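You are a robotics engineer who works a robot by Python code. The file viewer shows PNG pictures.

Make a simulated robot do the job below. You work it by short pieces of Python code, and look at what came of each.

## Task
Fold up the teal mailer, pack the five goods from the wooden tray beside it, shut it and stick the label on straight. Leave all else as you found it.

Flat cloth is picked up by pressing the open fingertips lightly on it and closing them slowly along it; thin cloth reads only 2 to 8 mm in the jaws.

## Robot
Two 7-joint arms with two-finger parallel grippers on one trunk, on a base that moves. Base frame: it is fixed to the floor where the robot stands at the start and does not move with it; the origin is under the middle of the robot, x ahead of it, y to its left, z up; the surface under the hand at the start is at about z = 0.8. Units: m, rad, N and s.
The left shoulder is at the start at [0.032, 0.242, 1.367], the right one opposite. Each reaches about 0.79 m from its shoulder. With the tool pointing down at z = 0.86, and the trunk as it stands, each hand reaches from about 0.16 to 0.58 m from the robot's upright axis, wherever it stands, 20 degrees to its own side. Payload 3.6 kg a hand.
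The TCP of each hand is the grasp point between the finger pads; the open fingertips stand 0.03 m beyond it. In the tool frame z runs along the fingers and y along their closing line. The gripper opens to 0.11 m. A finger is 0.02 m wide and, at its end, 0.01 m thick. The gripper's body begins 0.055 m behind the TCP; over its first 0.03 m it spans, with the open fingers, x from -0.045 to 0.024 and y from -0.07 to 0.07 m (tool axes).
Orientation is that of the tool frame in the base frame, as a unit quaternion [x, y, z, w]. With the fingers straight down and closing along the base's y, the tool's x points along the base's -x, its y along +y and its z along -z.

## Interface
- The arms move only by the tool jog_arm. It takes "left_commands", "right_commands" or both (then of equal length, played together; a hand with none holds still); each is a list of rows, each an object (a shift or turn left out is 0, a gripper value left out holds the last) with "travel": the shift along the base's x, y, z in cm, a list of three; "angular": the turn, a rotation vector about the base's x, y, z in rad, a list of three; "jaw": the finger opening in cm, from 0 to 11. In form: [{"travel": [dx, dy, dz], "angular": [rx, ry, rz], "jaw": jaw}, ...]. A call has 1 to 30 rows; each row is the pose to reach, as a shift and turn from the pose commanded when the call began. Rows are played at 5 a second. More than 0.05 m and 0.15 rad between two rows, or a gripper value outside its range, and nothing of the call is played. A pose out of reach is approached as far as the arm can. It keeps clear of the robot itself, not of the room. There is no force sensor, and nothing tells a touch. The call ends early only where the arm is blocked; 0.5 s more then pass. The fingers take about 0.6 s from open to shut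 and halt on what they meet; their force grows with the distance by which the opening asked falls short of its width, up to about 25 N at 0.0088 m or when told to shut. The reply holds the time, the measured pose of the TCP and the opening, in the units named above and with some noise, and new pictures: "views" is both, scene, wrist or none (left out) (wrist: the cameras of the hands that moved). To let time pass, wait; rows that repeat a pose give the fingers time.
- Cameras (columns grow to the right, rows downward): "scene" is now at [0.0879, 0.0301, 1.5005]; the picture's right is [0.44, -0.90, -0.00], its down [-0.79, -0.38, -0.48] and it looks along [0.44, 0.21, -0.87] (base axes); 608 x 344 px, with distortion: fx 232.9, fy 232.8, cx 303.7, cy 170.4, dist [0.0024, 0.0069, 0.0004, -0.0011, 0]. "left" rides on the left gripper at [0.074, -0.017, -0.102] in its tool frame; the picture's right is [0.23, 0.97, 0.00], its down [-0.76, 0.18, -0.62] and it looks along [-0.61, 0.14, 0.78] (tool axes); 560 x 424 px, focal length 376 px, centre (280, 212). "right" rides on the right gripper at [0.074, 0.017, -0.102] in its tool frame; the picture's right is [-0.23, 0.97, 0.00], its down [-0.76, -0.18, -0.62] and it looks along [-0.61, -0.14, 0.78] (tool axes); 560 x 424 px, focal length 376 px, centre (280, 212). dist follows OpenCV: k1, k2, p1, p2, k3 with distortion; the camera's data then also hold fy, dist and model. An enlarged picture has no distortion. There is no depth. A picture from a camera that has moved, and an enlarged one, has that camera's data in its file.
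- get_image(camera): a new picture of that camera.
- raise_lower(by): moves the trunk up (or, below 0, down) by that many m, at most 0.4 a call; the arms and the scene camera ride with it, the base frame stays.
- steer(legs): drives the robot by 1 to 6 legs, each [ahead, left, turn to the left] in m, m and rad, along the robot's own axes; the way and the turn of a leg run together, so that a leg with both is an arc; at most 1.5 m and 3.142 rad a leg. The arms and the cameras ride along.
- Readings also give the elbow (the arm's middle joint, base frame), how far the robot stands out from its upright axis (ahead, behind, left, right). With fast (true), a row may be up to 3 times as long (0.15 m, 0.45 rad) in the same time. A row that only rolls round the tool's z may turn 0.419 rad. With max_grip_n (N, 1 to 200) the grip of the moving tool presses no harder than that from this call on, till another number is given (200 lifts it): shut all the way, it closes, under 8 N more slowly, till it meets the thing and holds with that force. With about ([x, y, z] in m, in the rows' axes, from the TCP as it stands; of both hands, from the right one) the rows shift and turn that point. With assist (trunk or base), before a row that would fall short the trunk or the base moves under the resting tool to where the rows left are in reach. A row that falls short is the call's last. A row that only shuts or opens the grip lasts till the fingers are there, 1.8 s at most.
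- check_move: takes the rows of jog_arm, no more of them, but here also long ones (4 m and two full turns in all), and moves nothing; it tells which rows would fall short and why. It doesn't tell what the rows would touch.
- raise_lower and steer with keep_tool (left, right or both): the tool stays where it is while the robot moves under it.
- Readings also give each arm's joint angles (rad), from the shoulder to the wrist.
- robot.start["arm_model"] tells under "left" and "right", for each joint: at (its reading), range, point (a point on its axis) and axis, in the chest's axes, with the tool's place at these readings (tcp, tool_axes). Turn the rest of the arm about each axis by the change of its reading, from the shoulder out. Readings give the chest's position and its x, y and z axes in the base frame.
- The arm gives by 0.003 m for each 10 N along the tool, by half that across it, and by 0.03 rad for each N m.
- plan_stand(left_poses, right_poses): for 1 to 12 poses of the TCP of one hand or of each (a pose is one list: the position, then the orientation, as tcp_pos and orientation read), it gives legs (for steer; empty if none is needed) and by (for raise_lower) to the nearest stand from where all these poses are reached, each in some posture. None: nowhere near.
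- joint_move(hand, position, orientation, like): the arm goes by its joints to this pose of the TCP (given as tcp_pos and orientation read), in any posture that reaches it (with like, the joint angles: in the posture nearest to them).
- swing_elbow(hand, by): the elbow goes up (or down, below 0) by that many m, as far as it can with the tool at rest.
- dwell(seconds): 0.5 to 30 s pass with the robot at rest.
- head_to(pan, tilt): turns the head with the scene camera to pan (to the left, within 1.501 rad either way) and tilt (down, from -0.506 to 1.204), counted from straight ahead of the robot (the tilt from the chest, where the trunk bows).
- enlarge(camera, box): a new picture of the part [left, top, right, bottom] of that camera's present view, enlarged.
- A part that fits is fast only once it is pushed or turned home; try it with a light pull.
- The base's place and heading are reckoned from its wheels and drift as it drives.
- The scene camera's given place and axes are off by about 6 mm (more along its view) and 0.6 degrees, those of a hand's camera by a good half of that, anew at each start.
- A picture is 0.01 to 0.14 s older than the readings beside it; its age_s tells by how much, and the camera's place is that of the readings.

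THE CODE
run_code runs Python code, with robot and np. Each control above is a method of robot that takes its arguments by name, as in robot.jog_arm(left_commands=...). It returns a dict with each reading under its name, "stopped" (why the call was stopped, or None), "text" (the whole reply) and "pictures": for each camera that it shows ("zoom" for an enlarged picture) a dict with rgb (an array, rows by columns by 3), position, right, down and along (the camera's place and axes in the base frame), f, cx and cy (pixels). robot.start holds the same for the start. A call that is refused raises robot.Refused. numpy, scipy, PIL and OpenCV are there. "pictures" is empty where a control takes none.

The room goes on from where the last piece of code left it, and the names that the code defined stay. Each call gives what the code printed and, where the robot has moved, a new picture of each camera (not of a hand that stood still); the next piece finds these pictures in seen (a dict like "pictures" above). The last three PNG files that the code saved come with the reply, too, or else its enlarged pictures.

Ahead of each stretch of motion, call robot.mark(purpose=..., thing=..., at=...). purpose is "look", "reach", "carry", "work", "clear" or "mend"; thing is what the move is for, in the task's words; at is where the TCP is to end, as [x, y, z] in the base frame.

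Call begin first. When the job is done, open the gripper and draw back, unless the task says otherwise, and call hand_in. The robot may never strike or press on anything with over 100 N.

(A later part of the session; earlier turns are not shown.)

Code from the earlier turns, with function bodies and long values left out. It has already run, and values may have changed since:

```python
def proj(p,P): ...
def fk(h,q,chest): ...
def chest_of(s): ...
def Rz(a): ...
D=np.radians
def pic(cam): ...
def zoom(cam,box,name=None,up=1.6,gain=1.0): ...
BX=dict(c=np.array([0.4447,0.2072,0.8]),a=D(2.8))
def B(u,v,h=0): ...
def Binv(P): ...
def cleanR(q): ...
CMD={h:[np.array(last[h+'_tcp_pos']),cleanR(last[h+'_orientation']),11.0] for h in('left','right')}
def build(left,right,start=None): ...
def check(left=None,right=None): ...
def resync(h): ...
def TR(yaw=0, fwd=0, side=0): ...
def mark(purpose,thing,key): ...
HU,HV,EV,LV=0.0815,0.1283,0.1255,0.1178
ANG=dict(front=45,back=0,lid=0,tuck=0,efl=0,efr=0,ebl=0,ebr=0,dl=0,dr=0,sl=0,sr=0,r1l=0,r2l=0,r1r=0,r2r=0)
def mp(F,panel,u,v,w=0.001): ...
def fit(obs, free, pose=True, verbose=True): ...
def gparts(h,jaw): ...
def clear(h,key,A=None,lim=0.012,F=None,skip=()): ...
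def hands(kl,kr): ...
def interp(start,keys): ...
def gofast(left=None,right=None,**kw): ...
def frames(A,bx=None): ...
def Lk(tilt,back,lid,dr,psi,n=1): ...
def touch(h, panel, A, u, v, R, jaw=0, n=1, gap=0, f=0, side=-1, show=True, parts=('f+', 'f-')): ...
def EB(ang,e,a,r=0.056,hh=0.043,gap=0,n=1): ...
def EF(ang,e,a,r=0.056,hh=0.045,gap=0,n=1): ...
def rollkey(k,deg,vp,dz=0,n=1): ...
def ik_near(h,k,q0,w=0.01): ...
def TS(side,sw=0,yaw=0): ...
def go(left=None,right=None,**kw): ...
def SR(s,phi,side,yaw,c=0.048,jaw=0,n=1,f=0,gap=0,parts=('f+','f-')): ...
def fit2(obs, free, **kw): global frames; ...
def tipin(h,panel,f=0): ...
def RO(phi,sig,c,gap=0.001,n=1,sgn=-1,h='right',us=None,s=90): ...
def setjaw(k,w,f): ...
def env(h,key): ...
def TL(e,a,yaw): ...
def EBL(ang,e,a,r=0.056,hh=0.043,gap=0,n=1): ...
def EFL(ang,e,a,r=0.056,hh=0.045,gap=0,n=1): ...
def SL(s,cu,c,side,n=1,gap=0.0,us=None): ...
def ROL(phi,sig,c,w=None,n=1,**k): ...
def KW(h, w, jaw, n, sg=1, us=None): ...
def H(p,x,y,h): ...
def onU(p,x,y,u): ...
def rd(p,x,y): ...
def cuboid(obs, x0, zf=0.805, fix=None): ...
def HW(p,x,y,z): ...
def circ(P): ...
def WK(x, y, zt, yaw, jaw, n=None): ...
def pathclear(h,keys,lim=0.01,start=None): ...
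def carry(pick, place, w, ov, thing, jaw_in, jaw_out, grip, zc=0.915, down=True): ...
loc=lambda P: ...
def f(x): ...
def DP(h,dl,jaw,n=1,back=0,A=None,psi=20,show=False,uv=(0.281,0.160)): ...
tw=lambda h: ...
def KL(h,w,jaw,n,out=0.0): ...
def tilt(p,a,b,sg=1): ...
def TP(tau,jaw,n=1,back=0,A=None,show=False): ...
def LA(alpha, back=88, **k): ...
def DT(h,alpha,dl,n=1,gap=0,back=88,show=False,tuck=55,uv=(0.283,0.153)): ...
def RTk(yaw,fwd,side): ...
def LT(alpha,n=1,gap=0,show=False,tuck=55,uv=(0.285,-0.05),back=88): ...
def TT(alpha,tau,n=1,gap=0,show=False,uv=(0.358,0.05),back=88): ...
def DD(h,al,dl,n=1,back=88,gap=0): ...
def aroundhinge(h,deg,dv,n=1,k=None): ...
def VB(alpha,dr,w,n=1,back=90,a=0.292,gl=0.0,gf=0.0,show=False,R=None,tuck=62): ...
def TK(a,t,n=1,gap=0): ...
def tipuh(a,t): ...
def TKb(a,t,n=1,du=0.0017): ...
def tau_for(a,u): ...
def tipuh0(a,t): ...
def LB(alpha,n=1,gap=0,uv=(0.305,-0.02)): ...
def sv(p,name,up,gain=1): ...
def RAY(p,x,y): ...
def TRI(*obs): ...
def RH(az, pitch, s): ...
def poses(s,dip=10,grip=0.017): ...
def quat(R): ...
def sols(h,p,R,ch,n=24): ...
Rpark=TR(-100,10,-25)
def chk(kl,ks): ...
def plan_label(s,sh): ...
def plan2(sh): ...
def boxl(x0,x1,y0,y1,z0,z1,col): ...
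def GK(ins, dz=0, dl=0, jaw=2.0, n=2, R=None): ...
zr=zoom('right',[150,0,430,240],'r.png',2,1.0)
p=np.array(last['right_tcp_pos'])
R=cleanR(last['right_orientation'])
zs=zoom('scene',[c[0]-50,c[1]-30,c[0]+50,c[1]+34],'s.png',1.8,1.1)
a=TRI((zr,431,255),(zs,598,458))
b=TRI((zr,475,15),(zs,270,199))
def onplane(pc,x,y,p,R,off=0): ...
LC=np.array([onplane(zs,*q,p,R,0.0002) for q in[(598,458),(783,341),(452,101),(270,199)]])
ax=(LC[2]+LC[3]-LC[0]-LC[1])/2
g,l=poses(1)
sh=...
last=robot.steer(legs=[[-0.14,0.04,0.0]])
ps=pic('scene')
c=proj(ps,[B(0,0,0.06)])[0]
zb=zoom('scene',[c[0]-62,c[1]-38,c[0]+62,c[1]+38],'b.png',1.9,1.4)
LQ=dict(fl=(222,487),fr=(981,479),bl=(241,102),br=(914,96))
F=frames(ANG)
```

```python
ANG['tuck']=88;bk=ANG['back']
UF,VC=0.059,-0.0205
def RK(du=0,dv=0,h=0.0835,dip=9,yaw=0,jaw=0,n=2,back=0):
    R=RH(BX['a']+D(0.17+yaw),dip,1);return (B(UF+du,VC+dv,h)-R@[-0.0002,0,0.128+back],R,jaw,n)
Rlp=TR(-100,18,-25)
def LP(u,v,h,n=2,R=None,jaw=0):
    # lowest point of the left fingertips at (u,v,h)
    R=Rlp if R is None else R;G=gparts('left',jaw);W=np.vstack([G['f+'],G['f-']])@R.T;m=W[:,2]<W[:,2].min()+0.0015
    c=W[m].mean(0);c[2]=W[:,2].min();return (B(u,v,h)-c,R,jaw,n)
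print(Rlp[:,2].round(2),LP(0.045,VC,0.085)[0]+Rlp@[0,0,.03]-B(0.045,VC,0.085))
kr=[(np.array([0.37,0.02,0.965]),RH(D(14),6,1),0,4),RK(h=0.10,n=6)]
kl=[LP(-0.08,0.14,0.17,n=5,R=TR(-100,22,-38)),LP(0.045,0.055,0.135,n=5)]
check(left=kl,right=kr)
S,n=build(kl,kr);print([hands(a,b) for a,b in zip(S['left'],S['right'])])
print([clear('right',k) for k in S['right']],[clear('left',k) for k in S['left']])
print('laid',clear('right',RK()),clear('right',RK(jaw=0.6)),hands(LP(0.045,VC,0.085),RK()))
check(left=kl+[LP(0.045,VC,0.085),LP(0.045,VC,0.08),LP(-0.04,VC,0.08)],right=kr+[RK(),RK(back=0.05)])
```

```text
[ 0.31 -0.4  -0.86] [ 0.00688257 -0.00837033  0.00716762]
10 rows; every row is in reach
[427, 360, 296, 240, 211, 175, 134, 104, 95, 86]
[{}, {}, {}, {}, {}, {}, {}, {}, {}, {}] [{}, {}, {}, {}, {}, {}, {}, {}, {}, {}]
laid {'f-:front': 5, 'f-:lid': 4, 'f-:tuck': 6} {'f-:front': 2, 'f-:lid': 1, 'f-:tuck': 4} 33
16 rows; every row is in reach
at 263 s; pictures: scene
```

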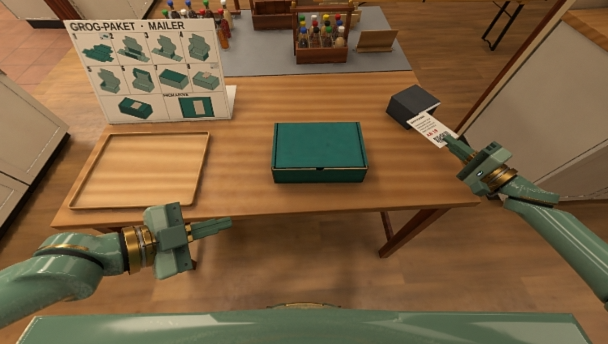

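```python
DIP=10.5
kr=[(np.array([0.37,0.02,0.965]),RH(D(14),6,1),0,7),RK(h=0.105,dip=DIP,n=7)]
kl=[LP(-0.08,0.14,0.17,n=7,R=TR(-100,22,-38)),LP(0.045,0.06,0.135,n=7)]
mark('carry','label',RK(dip=DIP));go(left=kl,right=kr)
def look_label(nm='b.png'):
    global ps,zb
    ps=pic('scene');c=proj(ps,[B(0,0,0.06)])[0];zb=zoom('scene',[c[0]-62,c[1]-38,c[0]+62,c[1]+38],nm,1.9,1.2);zb['up']=1.9
look_label()
pl=pic('left');sv(pl,'l.png',1.8,1.1);pl['up']=1.8
pr=pic('right');sv(pr,'r.png',1.8,1.1);pr['up']=1.8
```

```text
t 268.6
left uvh [0.0437 0.0637 0.1693] err mm [ 1.2 -0.   1.3] deg [ 0.   0.3 -0.1] w 0.0004 q [ 1.03  0.2  -0.92  1.26  1.32 -1.49 -0.46] el [0.21 0.52 1.1 ]
right uvh [-0.0677 -0.0194  0.1291] err mm [-0.8  1.3  0.8] deg [-0.1 -0.2  0. ] w 0.0 q [ 0.24  0.24 -0.91  1.78  1.84  1.13 -0.58] el [ 0.01 -0.06  0.96]
at 269 s; pictures: scene, right, left, b.png, l.png, r.png
```

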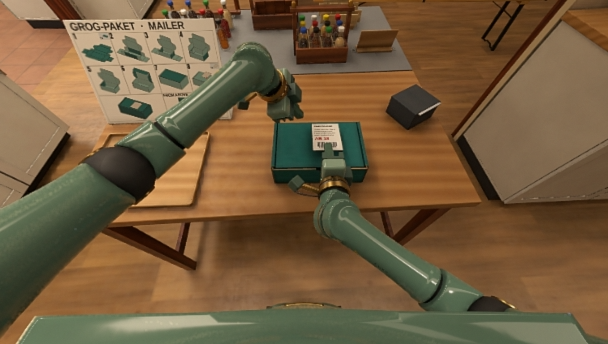

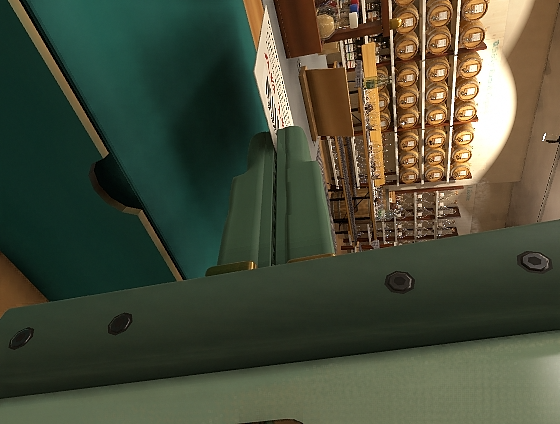

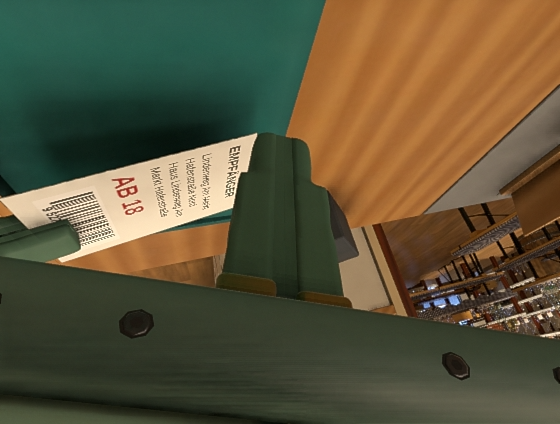

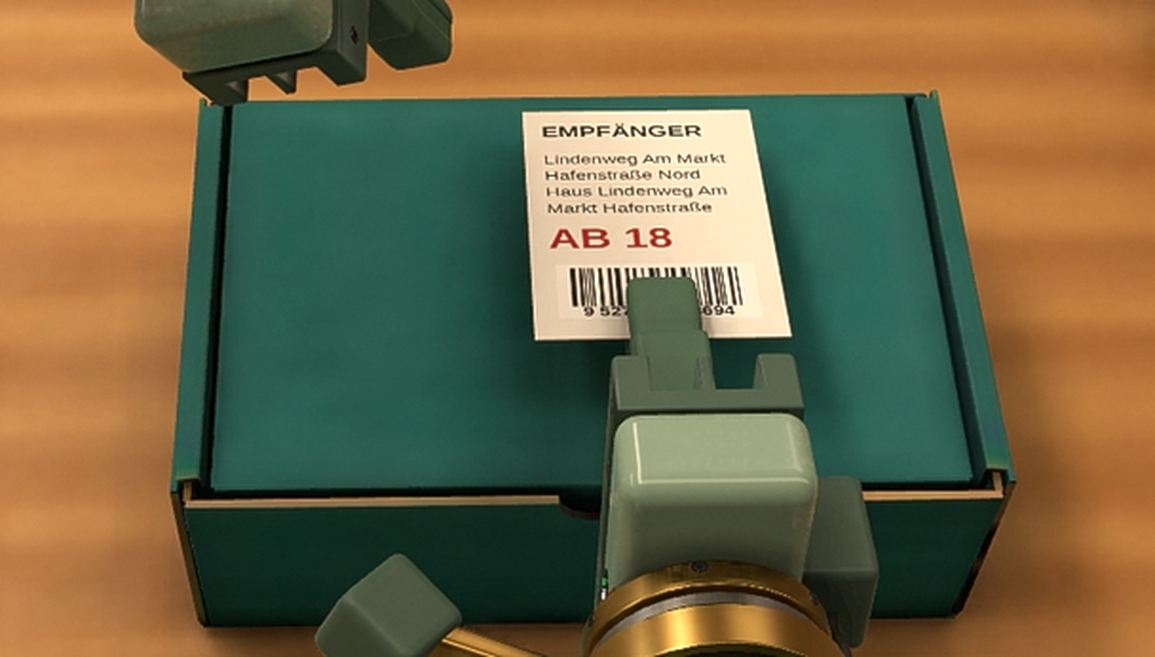

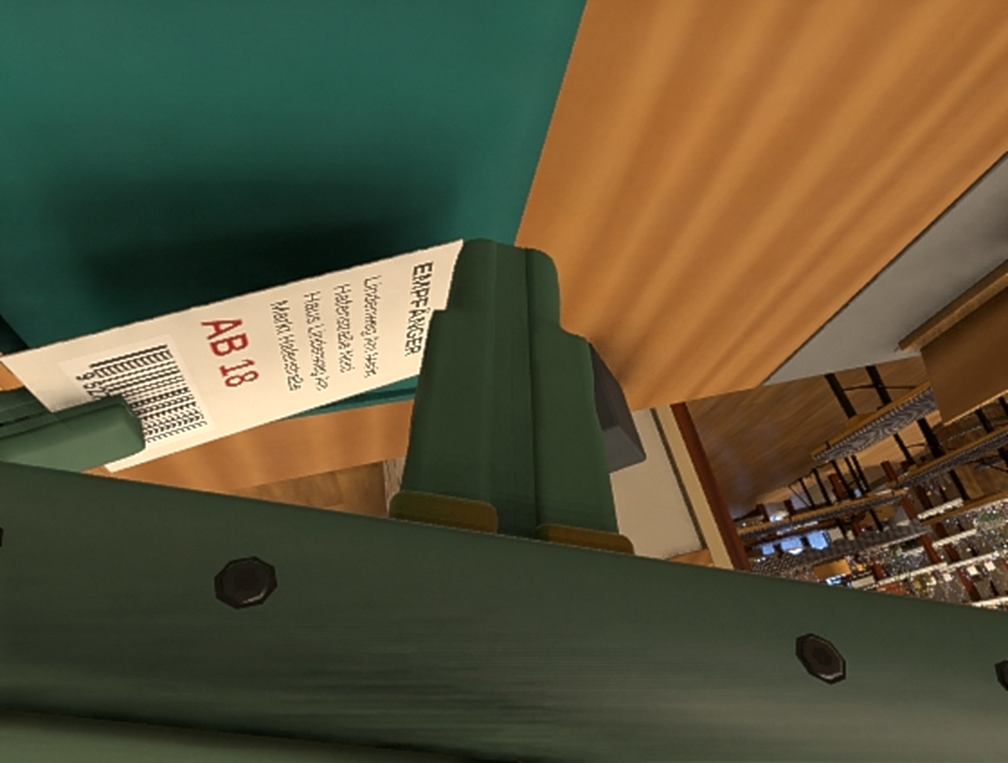

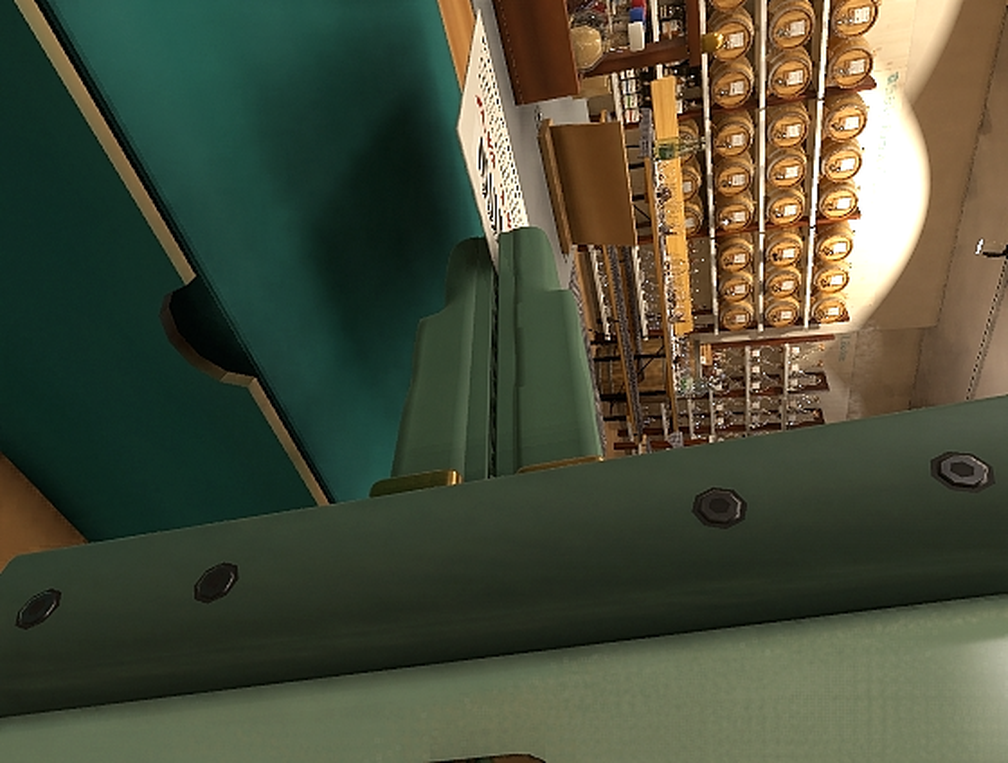

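```python
p=np.array(last['right_tcp_pos']);R=cleanR(last['right_orientation'])
Q=[(535,340),(792,337),(749,110),(522,112)]
L=np.array([onplane(zb,*q,p,R,0.0002) for q in Q]);print(L.round(4));Wb=np.array([Binv(p+R@x) for x in L]);print(Wb.round(4))
ev=Wb[0]-Wb[1]+Wb[3]-Wb[2];eu=Wb[3]-Wb[0]+Wb[2]-Wb[1];print('label yaw',np.degrees(np.arctan2(-ev[0],ev[1])).round(2),np.degrees(np.arctan2(eu[1],eu[0])).round(2))
W={nm:Binv(np.array(HW(zb,*q,0.8+h))) for nm,(q,h) in dict(fl=((212,487),0.0825),fr=((972,481),0.0825),bl=((232,103),0.084),br=((906,96),0.084)).items()};print({k:v.round(4) for k,v in W.items()})
ev=(W['fl']-W['fr']+W['bl']-W['br']);eu=(W['bl']-W['fl']+W['br']-W['fr']);print('lid yaw',np.degrees(np.arctan2(-ev[0],ev[1])).round(2),np.degrees(np.arctan2(eu[1],eu[0])).round(2),(sum(W.values())/4).round(4))
print('by arm',np.array([Binv(p+R@x) for x in LC]).round(4))
a=TRI((pr,196,280),(zb,559,495));print('notch',Binv(a[0]).round(4),a[1])
a=TRI((pl,463,240),(zb,522,112));print('far left by left cam',Binv(a[0]).round(4),a[1])
a=TRI((pl,106,472),(zb,792,337));print('near right by left cam',Binv(a[0]).round(4),a[1])
# lid's back edge: line in the left and right pictures against the scene's
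for pc,q in((pl,(584,5)),(pl,(517,244)),(pr,(438,3)),(pr,(461,90))):
    o,d=RAY(pc,*q);o=Binv(o);d=Rz(-BX['a'])@d;t=(0.0845-o[0])/d[0];print('back edge',(o+t*d).round(4))
```

```text
[[ 0.0384  0.0002  0.0115]
 [-0.0376  0.0002  0.0112]
 [-0.0382  0.0002  0.1247]
 [ 0.0376  0.0002  0.1252]]
[[-0.0565  0.019   0.1272]
 [-0.0566 -0.0569  0.1274]
 [ 0.0551 -0.0573  0.107 ]
 [ 0.0554  0.0186  0.1068]]
label yaw -0.15 -0.21
{'fl': array([-0.0775,  0.1177,  0.0825]), 'fr': array([-0.0786, -0.1166,  0.0825]), 'bl': array([0.0833, 0.1186, 0.084 ]), 'br': array([ 0.0834, -0.1182,  0.084 ])}
lid yaw -0.12 -0.12 [0.0027 0.0004 0.0832]
by arm [[-0.054   0.0185  0.1267]
 [-0.0541 -0.0573  0.1269]
 [ 0.0581 -0.0573  0.1065]
 [ 0.0585  0.0184  0.1062]]
notch [-0.0848  0.0117  0.0875] [0.5, 0.5]
far left by left cam [0.0575 0.0181 0.1061] [1.1, 1.1]
near right by left cam [-0.0558 -0.0572  0.1267] [0.2, 0.2]
back edge [0.0845 0.0745 0.0874]
back edge [ 0.0845 -0.0096  0.0897]
back edge [0.0845 0.0188 0.087 ]
back edge [ 0.0845 -0.0104  0.0872]
at 269 s; pictures: none, as the robot has not moved
```

```python
kr=[RK(du=0.002,dv=-0.0005,h=0.092,dip=DIP,n=2),RK(du=0.002,dv=-0.0005,h=0.0855,dip=DIP,n=2)]
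kl=[LP(0.046,0.01,0.118,n=2),LP(0.046,VC,0.10,n=2)]
print([hands(a,b) for a,b in zip(kl,kr)])
mark('carry','label',kr[-1]);go(left=kl,right=kr)
look_label()
zl3=zoom('left',[0,40,340,297],'l.png',1.8,1.1);zl3['up']=1.8
zr3=zoom('right',[130,0,400,204],'r.png',1.8,1.3);zr3['up']=1.8
```

```text
[60, 41]
t 269.9
left uvh [ 0.0425 -0.0173  0.1333] err mm [-1.1 -0.5  0.3] deg [ 0.   0.3 -0.1] w 0.0004 q [ 1.05 -0.03 -0.98  0.98  1.18 -1.33 -0.52] el [0.21 0.44 1.1 ]
right uvh [-0.0656 -0.0199  0.1096] err mm [-0.7  1.3  0.8] deg [-0.1 -0.2  0. ] w 0.0 q [ 0.24  0.24 -0.92  1.71  1.8   1.1  -0.49] el [ 0.   -0.05  0.96]
at 270 s; pictures: scene, right, left, b.png, l.png, r.png
```

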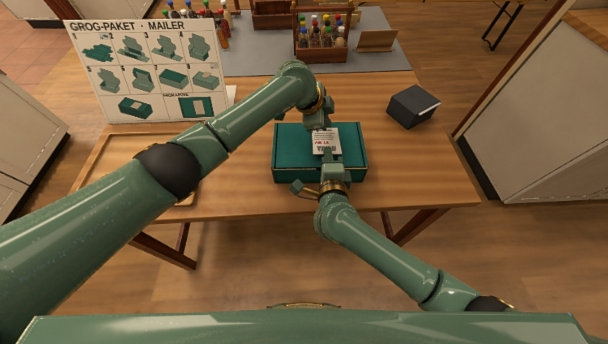

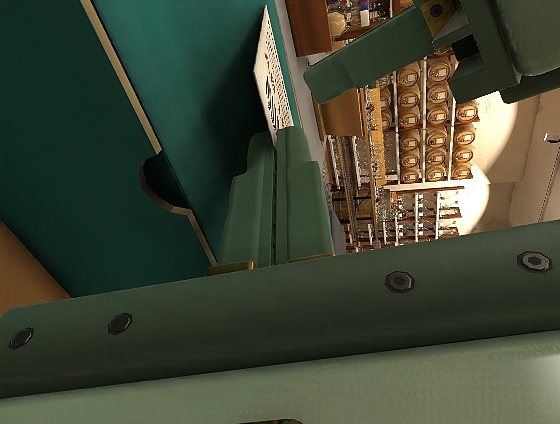

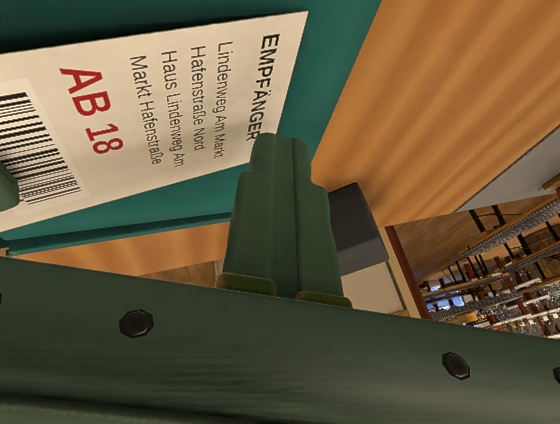

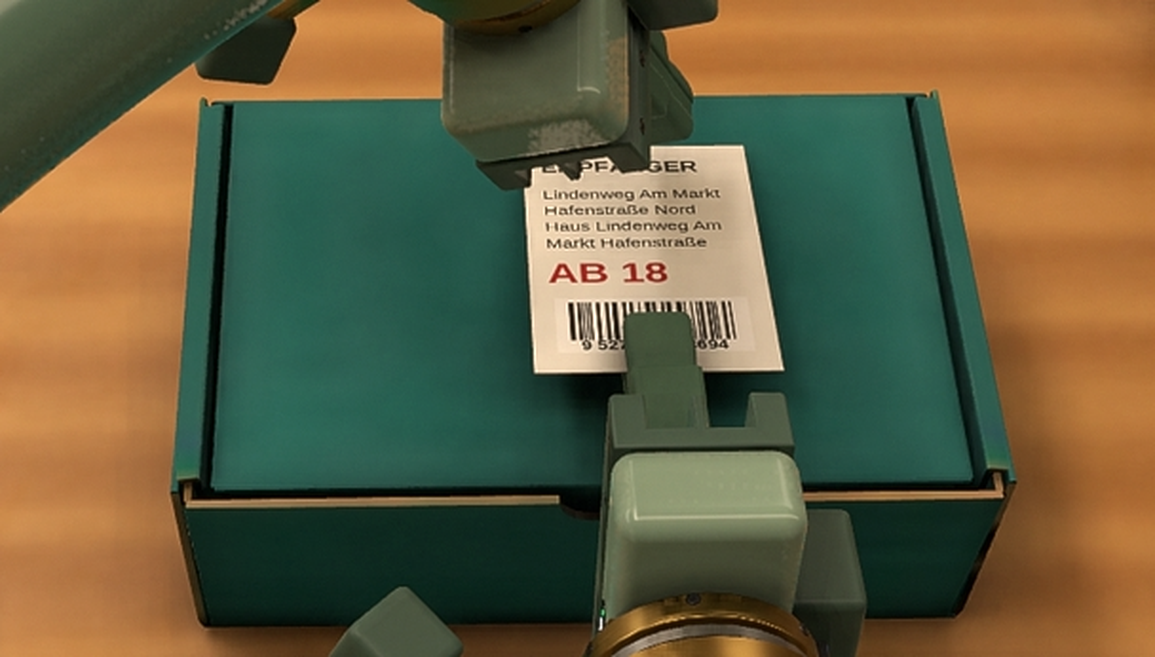

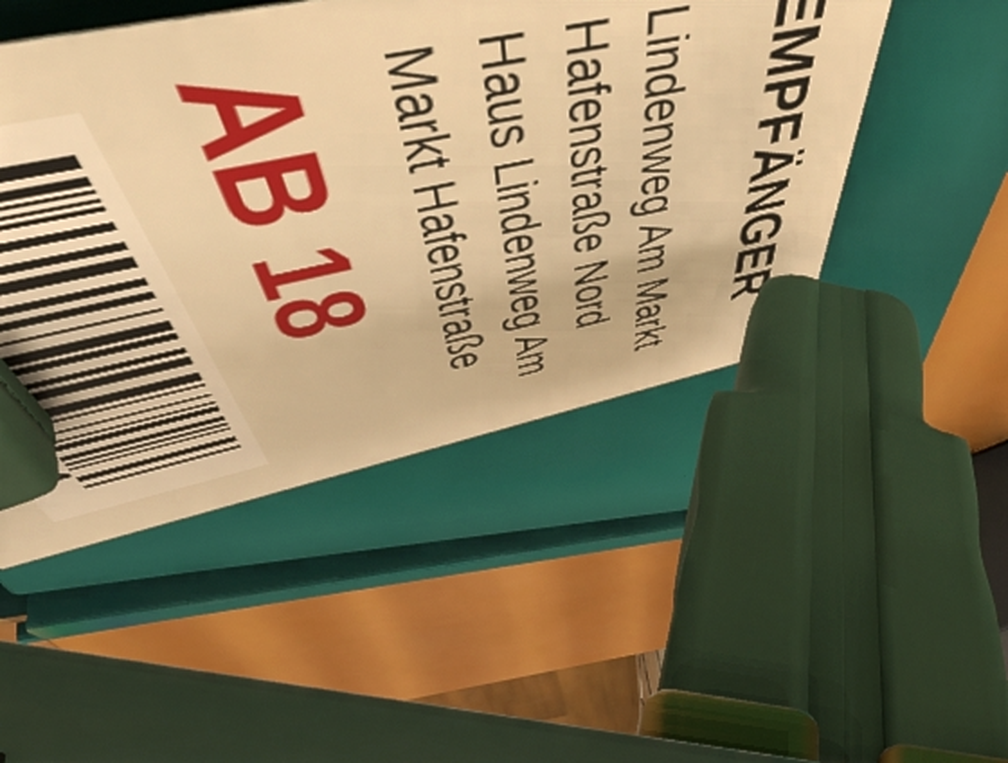

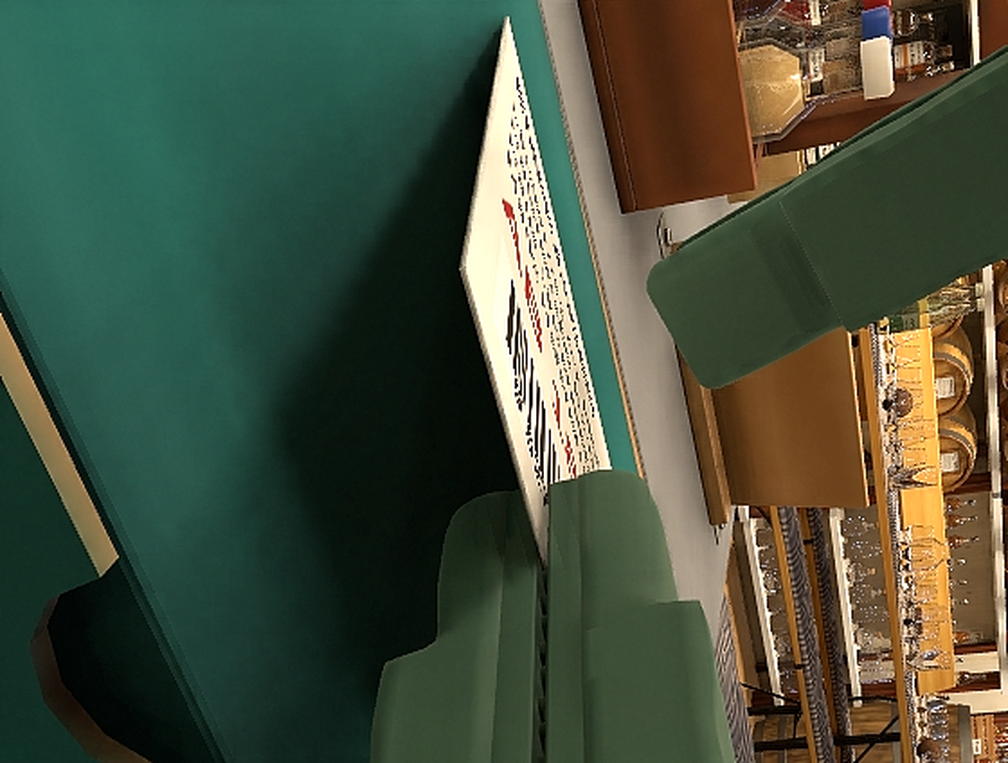

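```python
p=np.array(last['right_tcp_pos']);R=cleanR(last['right_orientation'])
def atu(pc,q,u):
    o,d=RAY(pc,*q);o=Binv(o);d=Rz(-BX['a'])@d;t=(u-o[0])/d[0];return (o+t*d).round(4)
print('by arm',np.array([Binv(p+R@x) for x in LC]).round(4))
print('label far edge',atu(zr3,(509,15),0.060),atu(zr3,(611,466),0.060))
print('lid back edge',atu(zr3,(538,5),0.0865),atu(zr3,(639,470),0.0865))
print('left tip',atu(zr3,(648,285),0.045),atu(zr3,(648,285),0.04))
pl=pic('left');pl['up']=1
print('left cam: far-left',Binv(np.array(HW(pl,308,12,0.885))).round(4),'lid back',Binv(np.array(HW(pl,381,2,0.885))).round(4),Binv(np.array(HW(pl,313,168,0.885))).round(4))
print('scene: far-right',np.round(H(zb,744,146,0.085),4),'lid back',np.round(H(zb,744,97,0.085),4))
a=TRI((pl,308,12),(zr3,508,16));print(Binv(a[0]).round(4),a[1])
pL=np.array(last['left_tcp_pos']);RL=cleanR(last['left_orientation']);G=gparts('left',0);W=np.vstack([G['f+'],G['f-']])@RL.T+pL;print('left lowest',Binv(W[W[:,2].argmin()]).round(4))
```

```text
by arm [[-0.0519  0.018   0.1072]
 [-0.052  -0.0578  0.1074]
 [ 0.0602 -0.0578  0.087 ]
 [ 0.0606  0.0179  0.0867]]
label far edge [0.06   0.017  0.0859] [ 0.06   -0.0565  0.086 ]
lid back edge [0.0865 0.0133 0.0843] [ 0.0865 -0.0709  0.0847]
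left tip [ 0.045  -0.0204  0.1016] [ 0.04   -0.0187  0.1026]
left cam: far-left [0.061  0.0166 0.085 ] lid back [0.0851 0.0198 0.085 ] [ 0.0877 -0.0761  0.085 ]
scene: far-right [ 0.0595 -0.0586  0.085 ] lid back [ 0.0827 -0.0608  0.085 ]
[0.0608 0.0168 0.0855] [0.1, 0.1]
left lowest [ 0.0439 -0.0199  0.1003]
at 270 s; pictures: none, as the robot has not moved
```

```python
kr=[RK(du=0.002,dv=-0.0005,h=0.0845,dip=DIP,n=3)]
kl=[LP(0.047,VC,0.090,n=1),LP(0.047,VC,0.0848,n=2)]
mark('work','label',kl[-1]);go(left=kl,right=kr)
look_label()
zr3=zoom('right',[130,0,400,204],'r.png',1.8,1.3);zr3['up']=1.8
```

```text
t 270.8
left uvh [ 0.0445 -0.0168  0.1211] err mm [-0.1 -0.   3.3] deg [ 0.   0.3 -0.1] w 0.0004 q [ 1.04 -0.05 -0.98  0.93  1.16 -1.28 -0.56] el [0.21 0.44 1.1 ]
right uvh [-0.0666 -0.0207  0.1083] err mm [-1.8  0.5  0.5] deg [-0.1 -0.2  0. ] w 0.0 q [ 0.24  0.24 -0.92  1.71  1.8   1.09 -0.49] el [ 0.   -0.05  0.96]
at 271 s; pictures: scene, left, b.png, r.png
```

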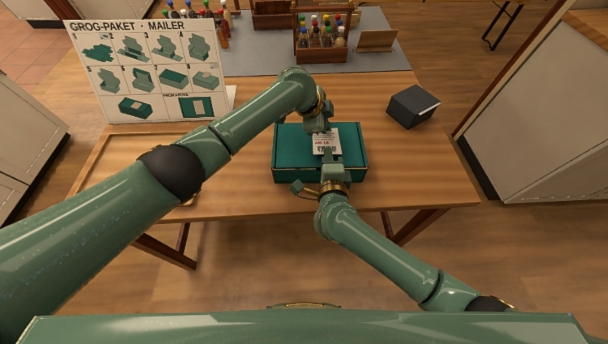

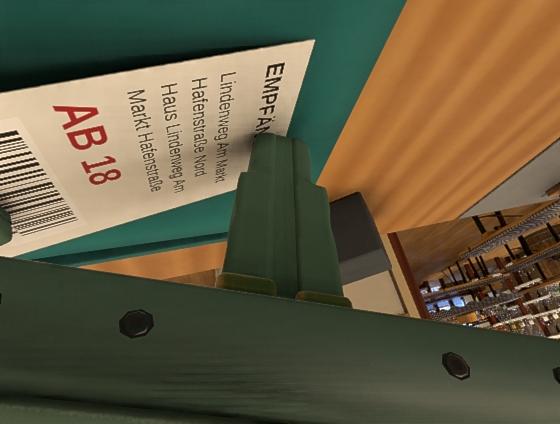

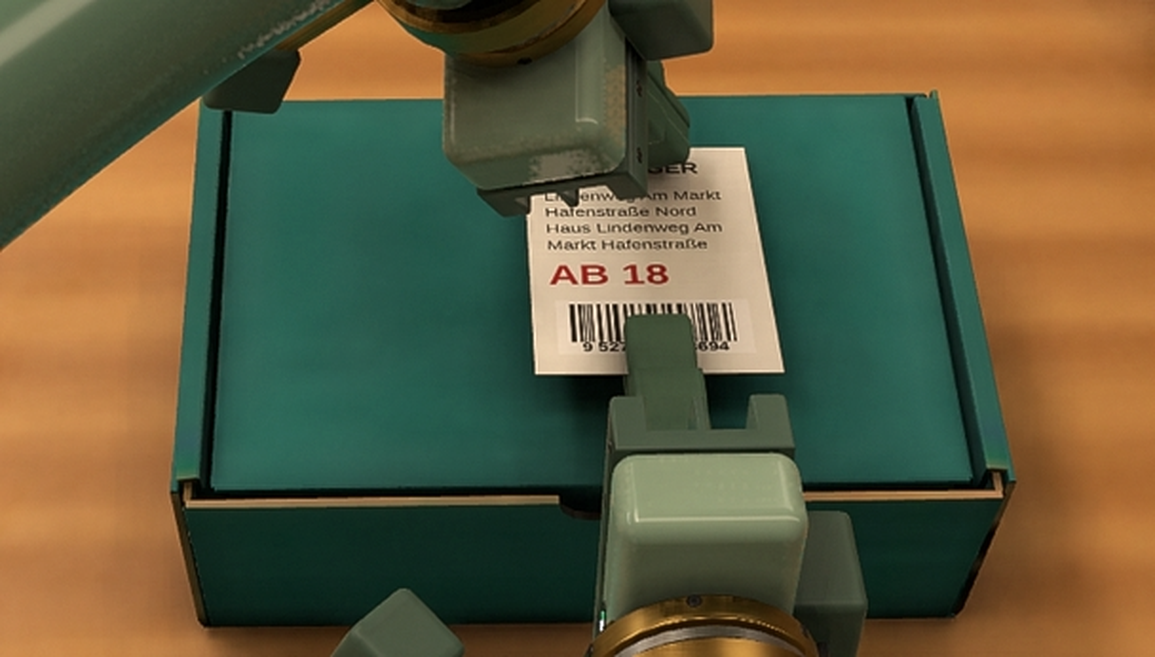

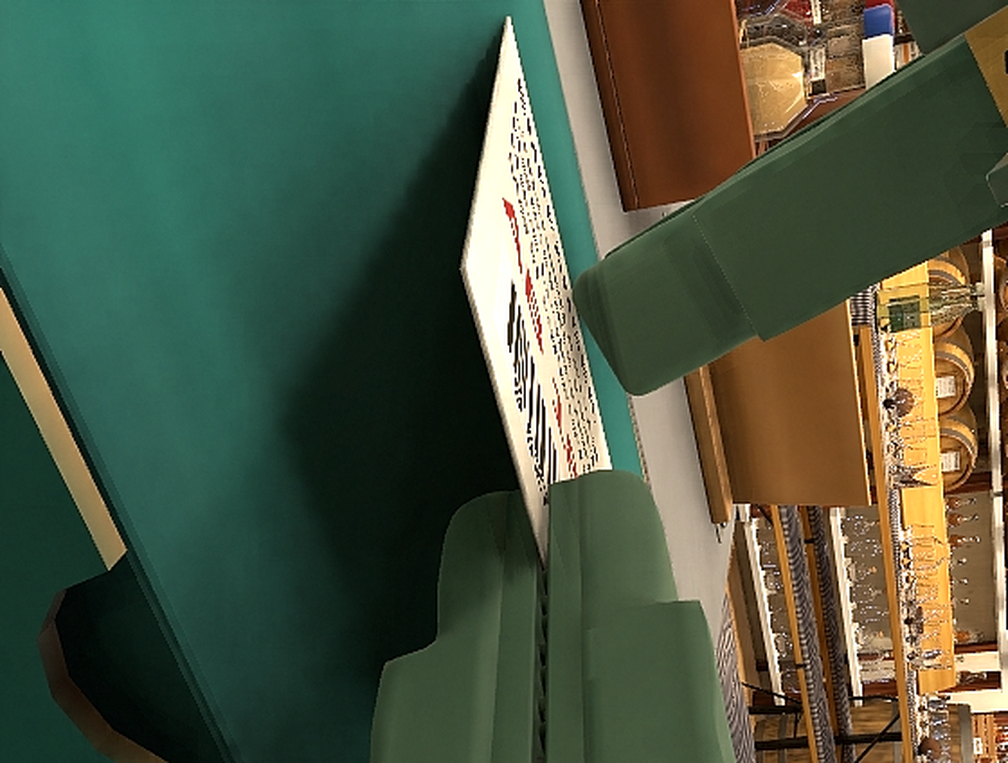

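```python
kw=dict(du=0.002,dv=-0.0005,h=0.0845,dip=DIP)
kr=[RK(jaw=0.6,n=3,**kw),RK(jaw=0.6,n=3,back=0.022,**kw),RK(jaw=0.6,n=1,back=0.04,**kw)]
kl=[LP(0.047,VC,0.084,n=3),LP(0.047,VC,0.084,n=3),LP(0.047,VC,0.083,n=1)]
mark('clear','label',kr[-1]);go(left=kl,right=kr)
look_label()
zr3=zoom('right',[110,0,380,204],'r.png',1.8,1.3);zr3['up']=1.8
```

```text
t 272.9
left uvh [ 0.0454 -0.0162  0.117 ] err mm [0.8 0.6 1. ] deg [0.1 0.1 0.2] w 0.0004 q [ 1.04 -0.05 -0.98  0.93  1.16 -1.27 -0.56] el [0.21 0.44 1.09]
right uvh [-0.1023 -0.0219  0.1144] err mm [ 1.9 -0.6 -0.7] deg [ 0.  -0.1  0. ] w 0.006 q [ 0.15  0.26 -0.93  1.83  1.74  1.14 -0.53] el [-0.02 -0.06  0.95]
at 273 s; pictures: scene, right, b.png, r.png
```

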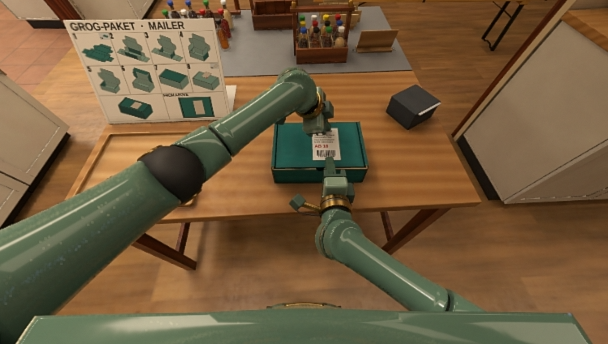

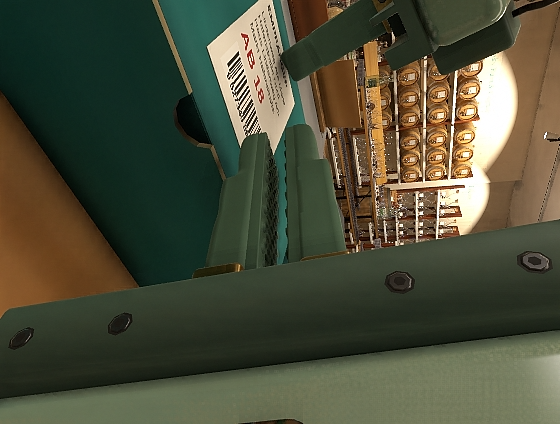

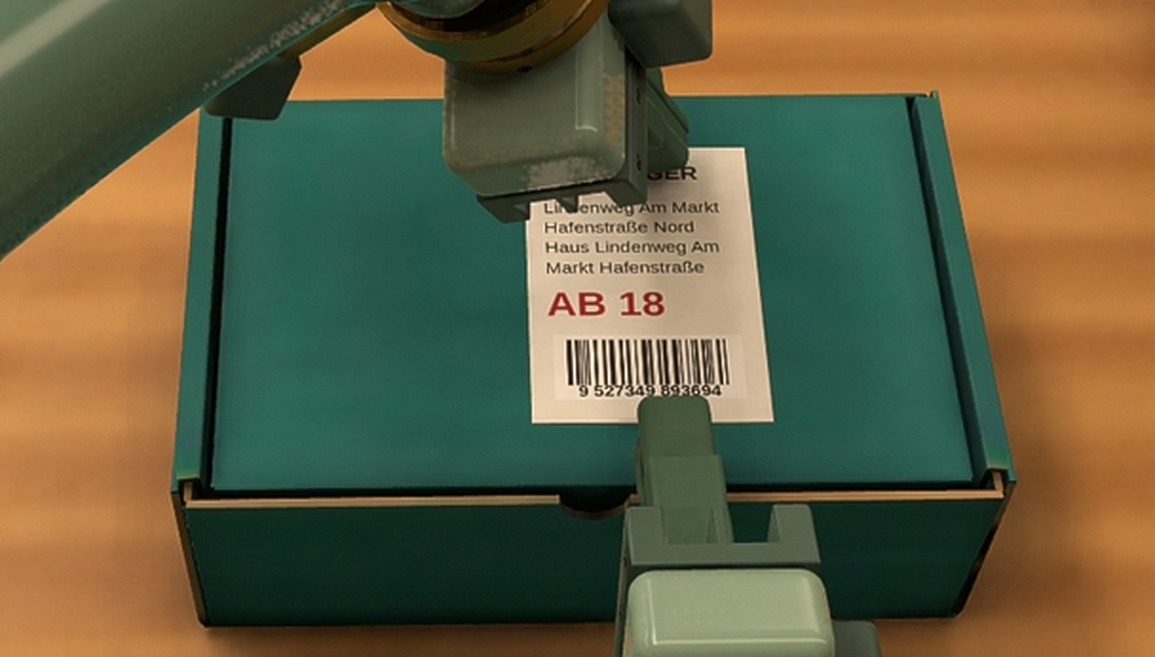

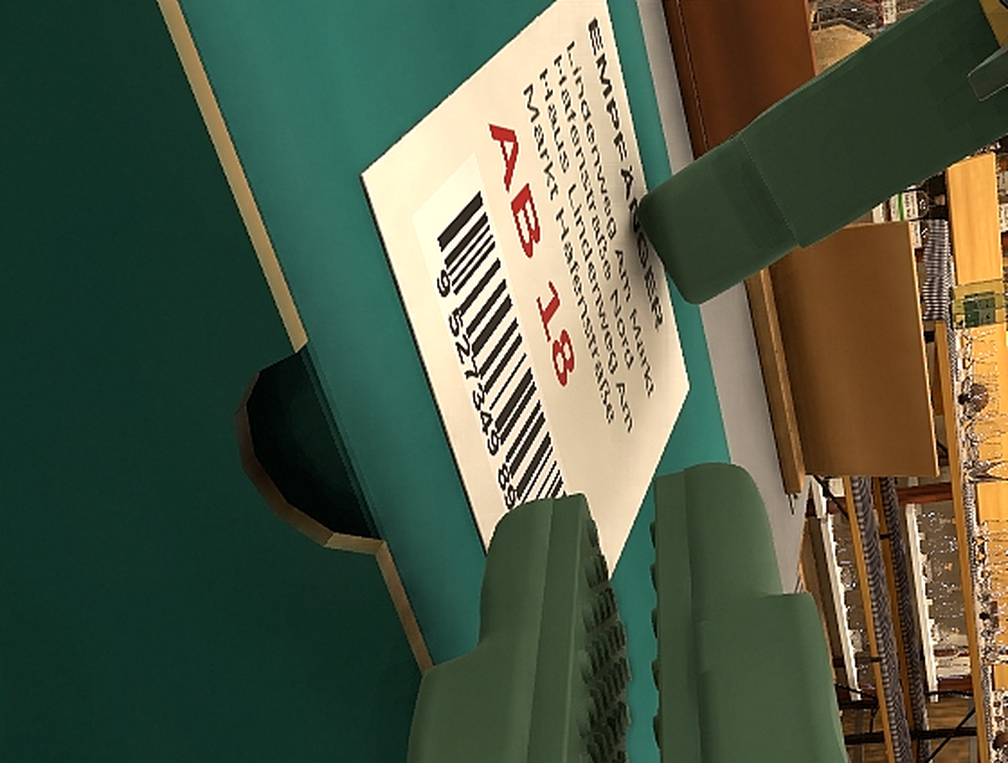

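```python
ze=zoom('right',[185,25,280,97],'e0.png',1.8,1.5);ze['up']=1.8
print(np.round([H(zb,*q,0.0835) for q in[(532,422),(774,421),(745,148)]],4))
print(Binv(TRI((zr3,362,176),(zb,532,422))[0]).round(4),Binv(TRI((zr3,690,385),(zb,745,148))[0]).round(4))
```

```text
[[-0.055   0.0186  0.0835]
 [-0.0556 -0.0574  0.0835]
 [ 0.0601 -0.0591  0.0835]]
[-0.0544  0.0188  0.0828] [ 0.0583 -0.0576  0.0861]
at 273 s; pictures: e0.png
```

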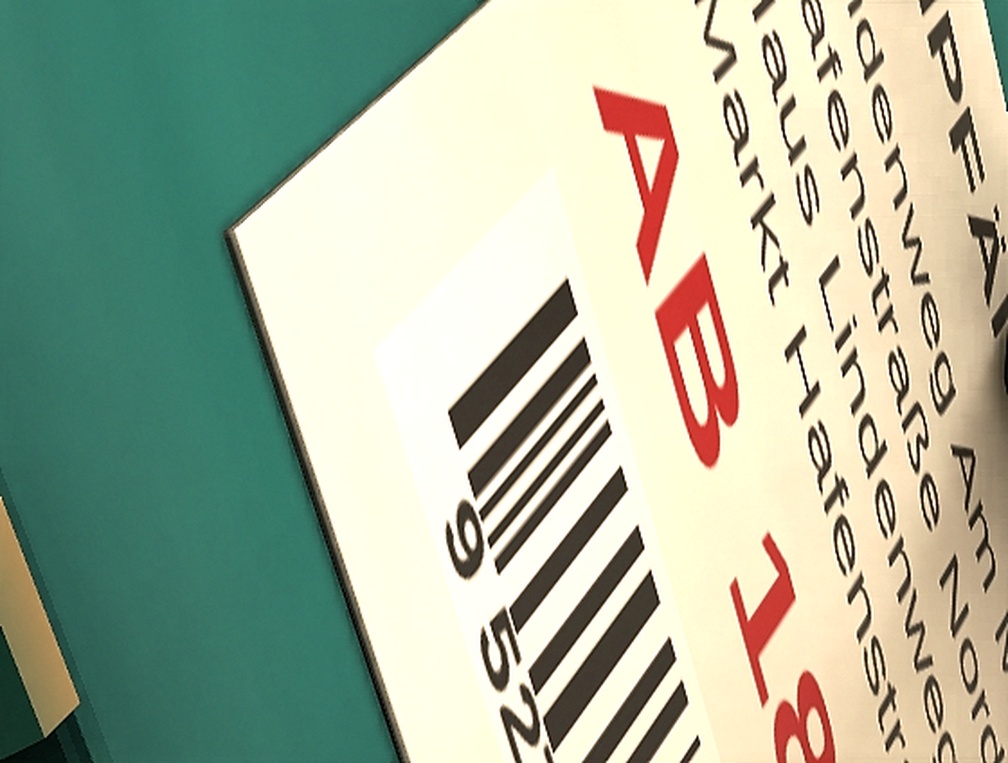

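```python
kl=[LP(0.047,VC,0.0805,n=2),LP(0.047,VC,0.0805,n=1),LP(0.04,VC,0.092,n=1),LP(0.008,VC,0.092,n=1),LP(0.002,VC,0.085,n=1),LP(0.002,VC,0.079,n=2)]
Rr=CMD['right'][1]
kr=[(CMD['right'][0]+[-0.01,-0.02,0.01],Rr,2,2),(CMD['right'][0]+[-0.005,-0.09,0.035],RH(D(8),14,1),4,6)]
S,n=build(kl,kr);print([hands(a,b) for a,b in zip(S['left'],S['right'])],[clear('right',k) for k in S['right']])
mark('work','label',kl[-1]);go(left=kl,right=kr)
look_label()
pl=pic('left');sv(pl,'l.png',1.8,1.1);pl['up']=1.8
```

```text
[38, 42, 46, 47, 47, 56, 63, 71] [{}, {}, {}, {}, {}, {}, {}, {}]
t 275.5
left uvh [ 0.0017 -0.0168  0.1161] err mm [2.1 0.  4.1] deg [-0.2 -0.1  0.1] w 0.0004 q [ 0.94  0.05 -1.01  1.22  1.11 -1.37 -0.37] el [0.19 0.47 1.06]
right uvh [-0.1107 -0.112   0.1488] err mm [-1.2 -0.7 -1.3] deg [-0.1 -0.2  0.1] w 0.0397 q [ 0.16  0.66 -0.86  2.13  2.13  1.04 -0.57] el [-0.02 -0.18  1.01]
at 276 s; pictures: scene, right, left, b.png, l.png
```

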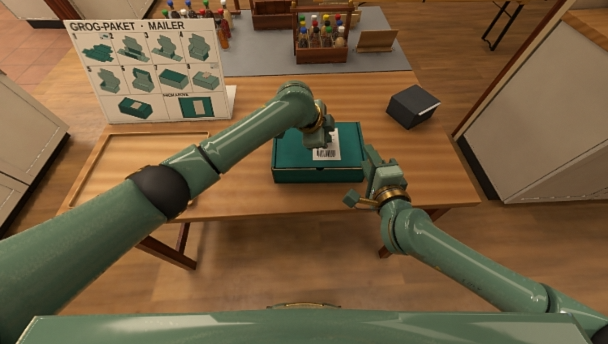

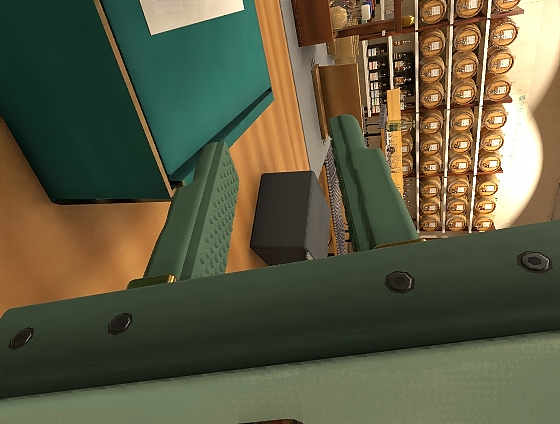

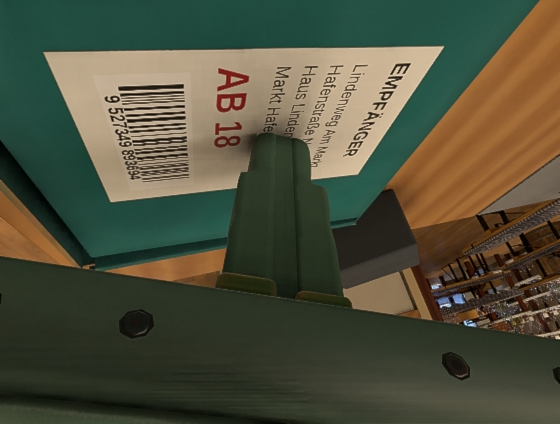

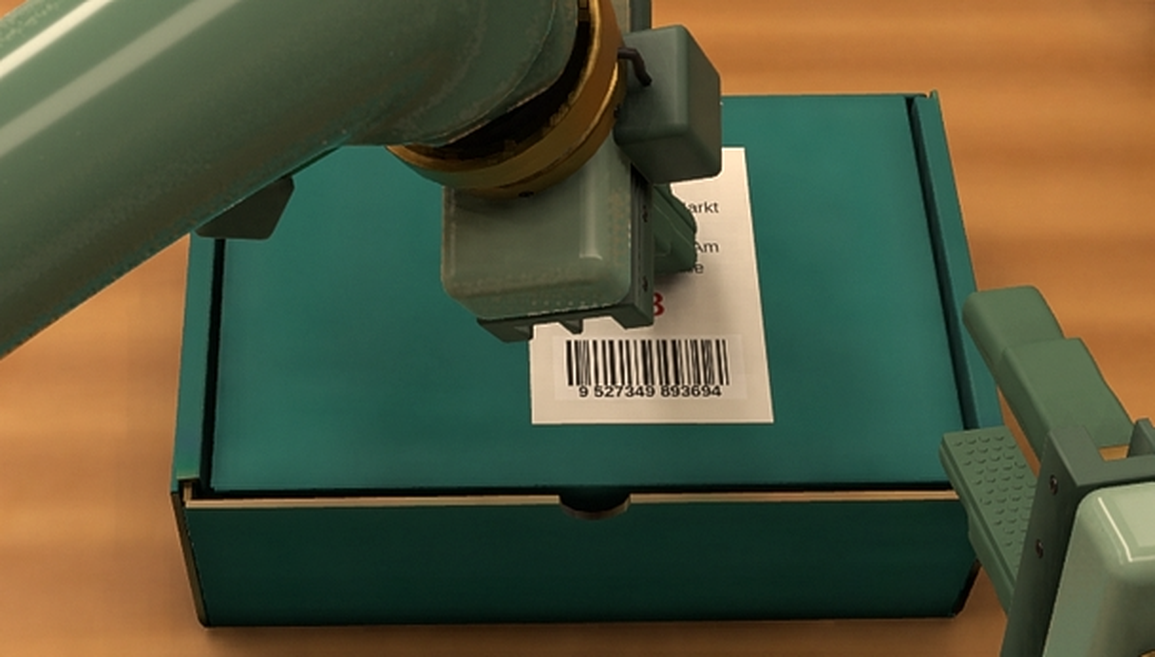

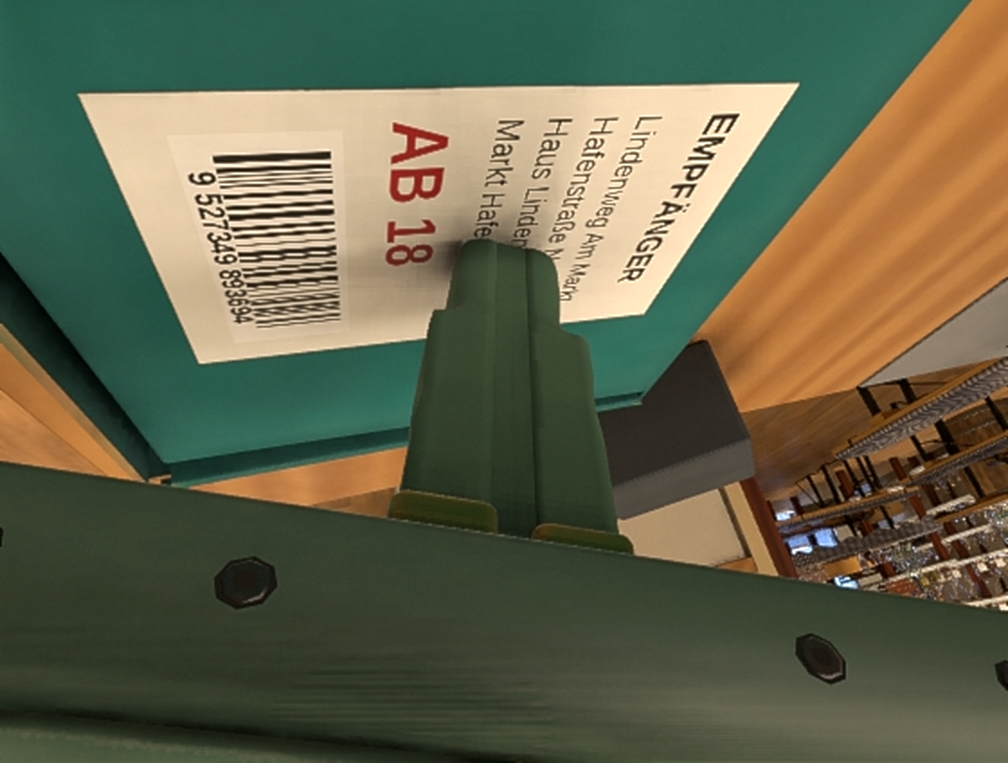

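```python
zb0=zb
kl=[LP(0.002,VC,0.0815,n=1),LP(-0.01,VC,0.0812,n=3)]
mark('work','label',kl[-1]);go(left=kl)
look_label()
pl=pic('left');sv(pl,'l.png',1.8,1.1);pl['up']=1.8
```

```text
t 276.9
left uvh [-0.0122 -0.016   0.1157] err mm [0.2 0.9 1.5] deg [ 0.  -0.1  0.1] w 0.0004 q [ 0.92  0.07 -1.02  1.3   1.1  -1.4  -0.32] el [0.19 0.48 1.06]
right uvh [-0.1104 -0.1122  0.1487] err mm [-0.9 -0.9 -1.4] deg [-0.1 -0.2  0.1] w 0.0397 q [ 0.16  0.66 -0.86  2.13  2.13  1.04 -0.57] el [-0.02 -0.18  1.01]
at 277 s; pictures: scene, left, b.png, l.png
```

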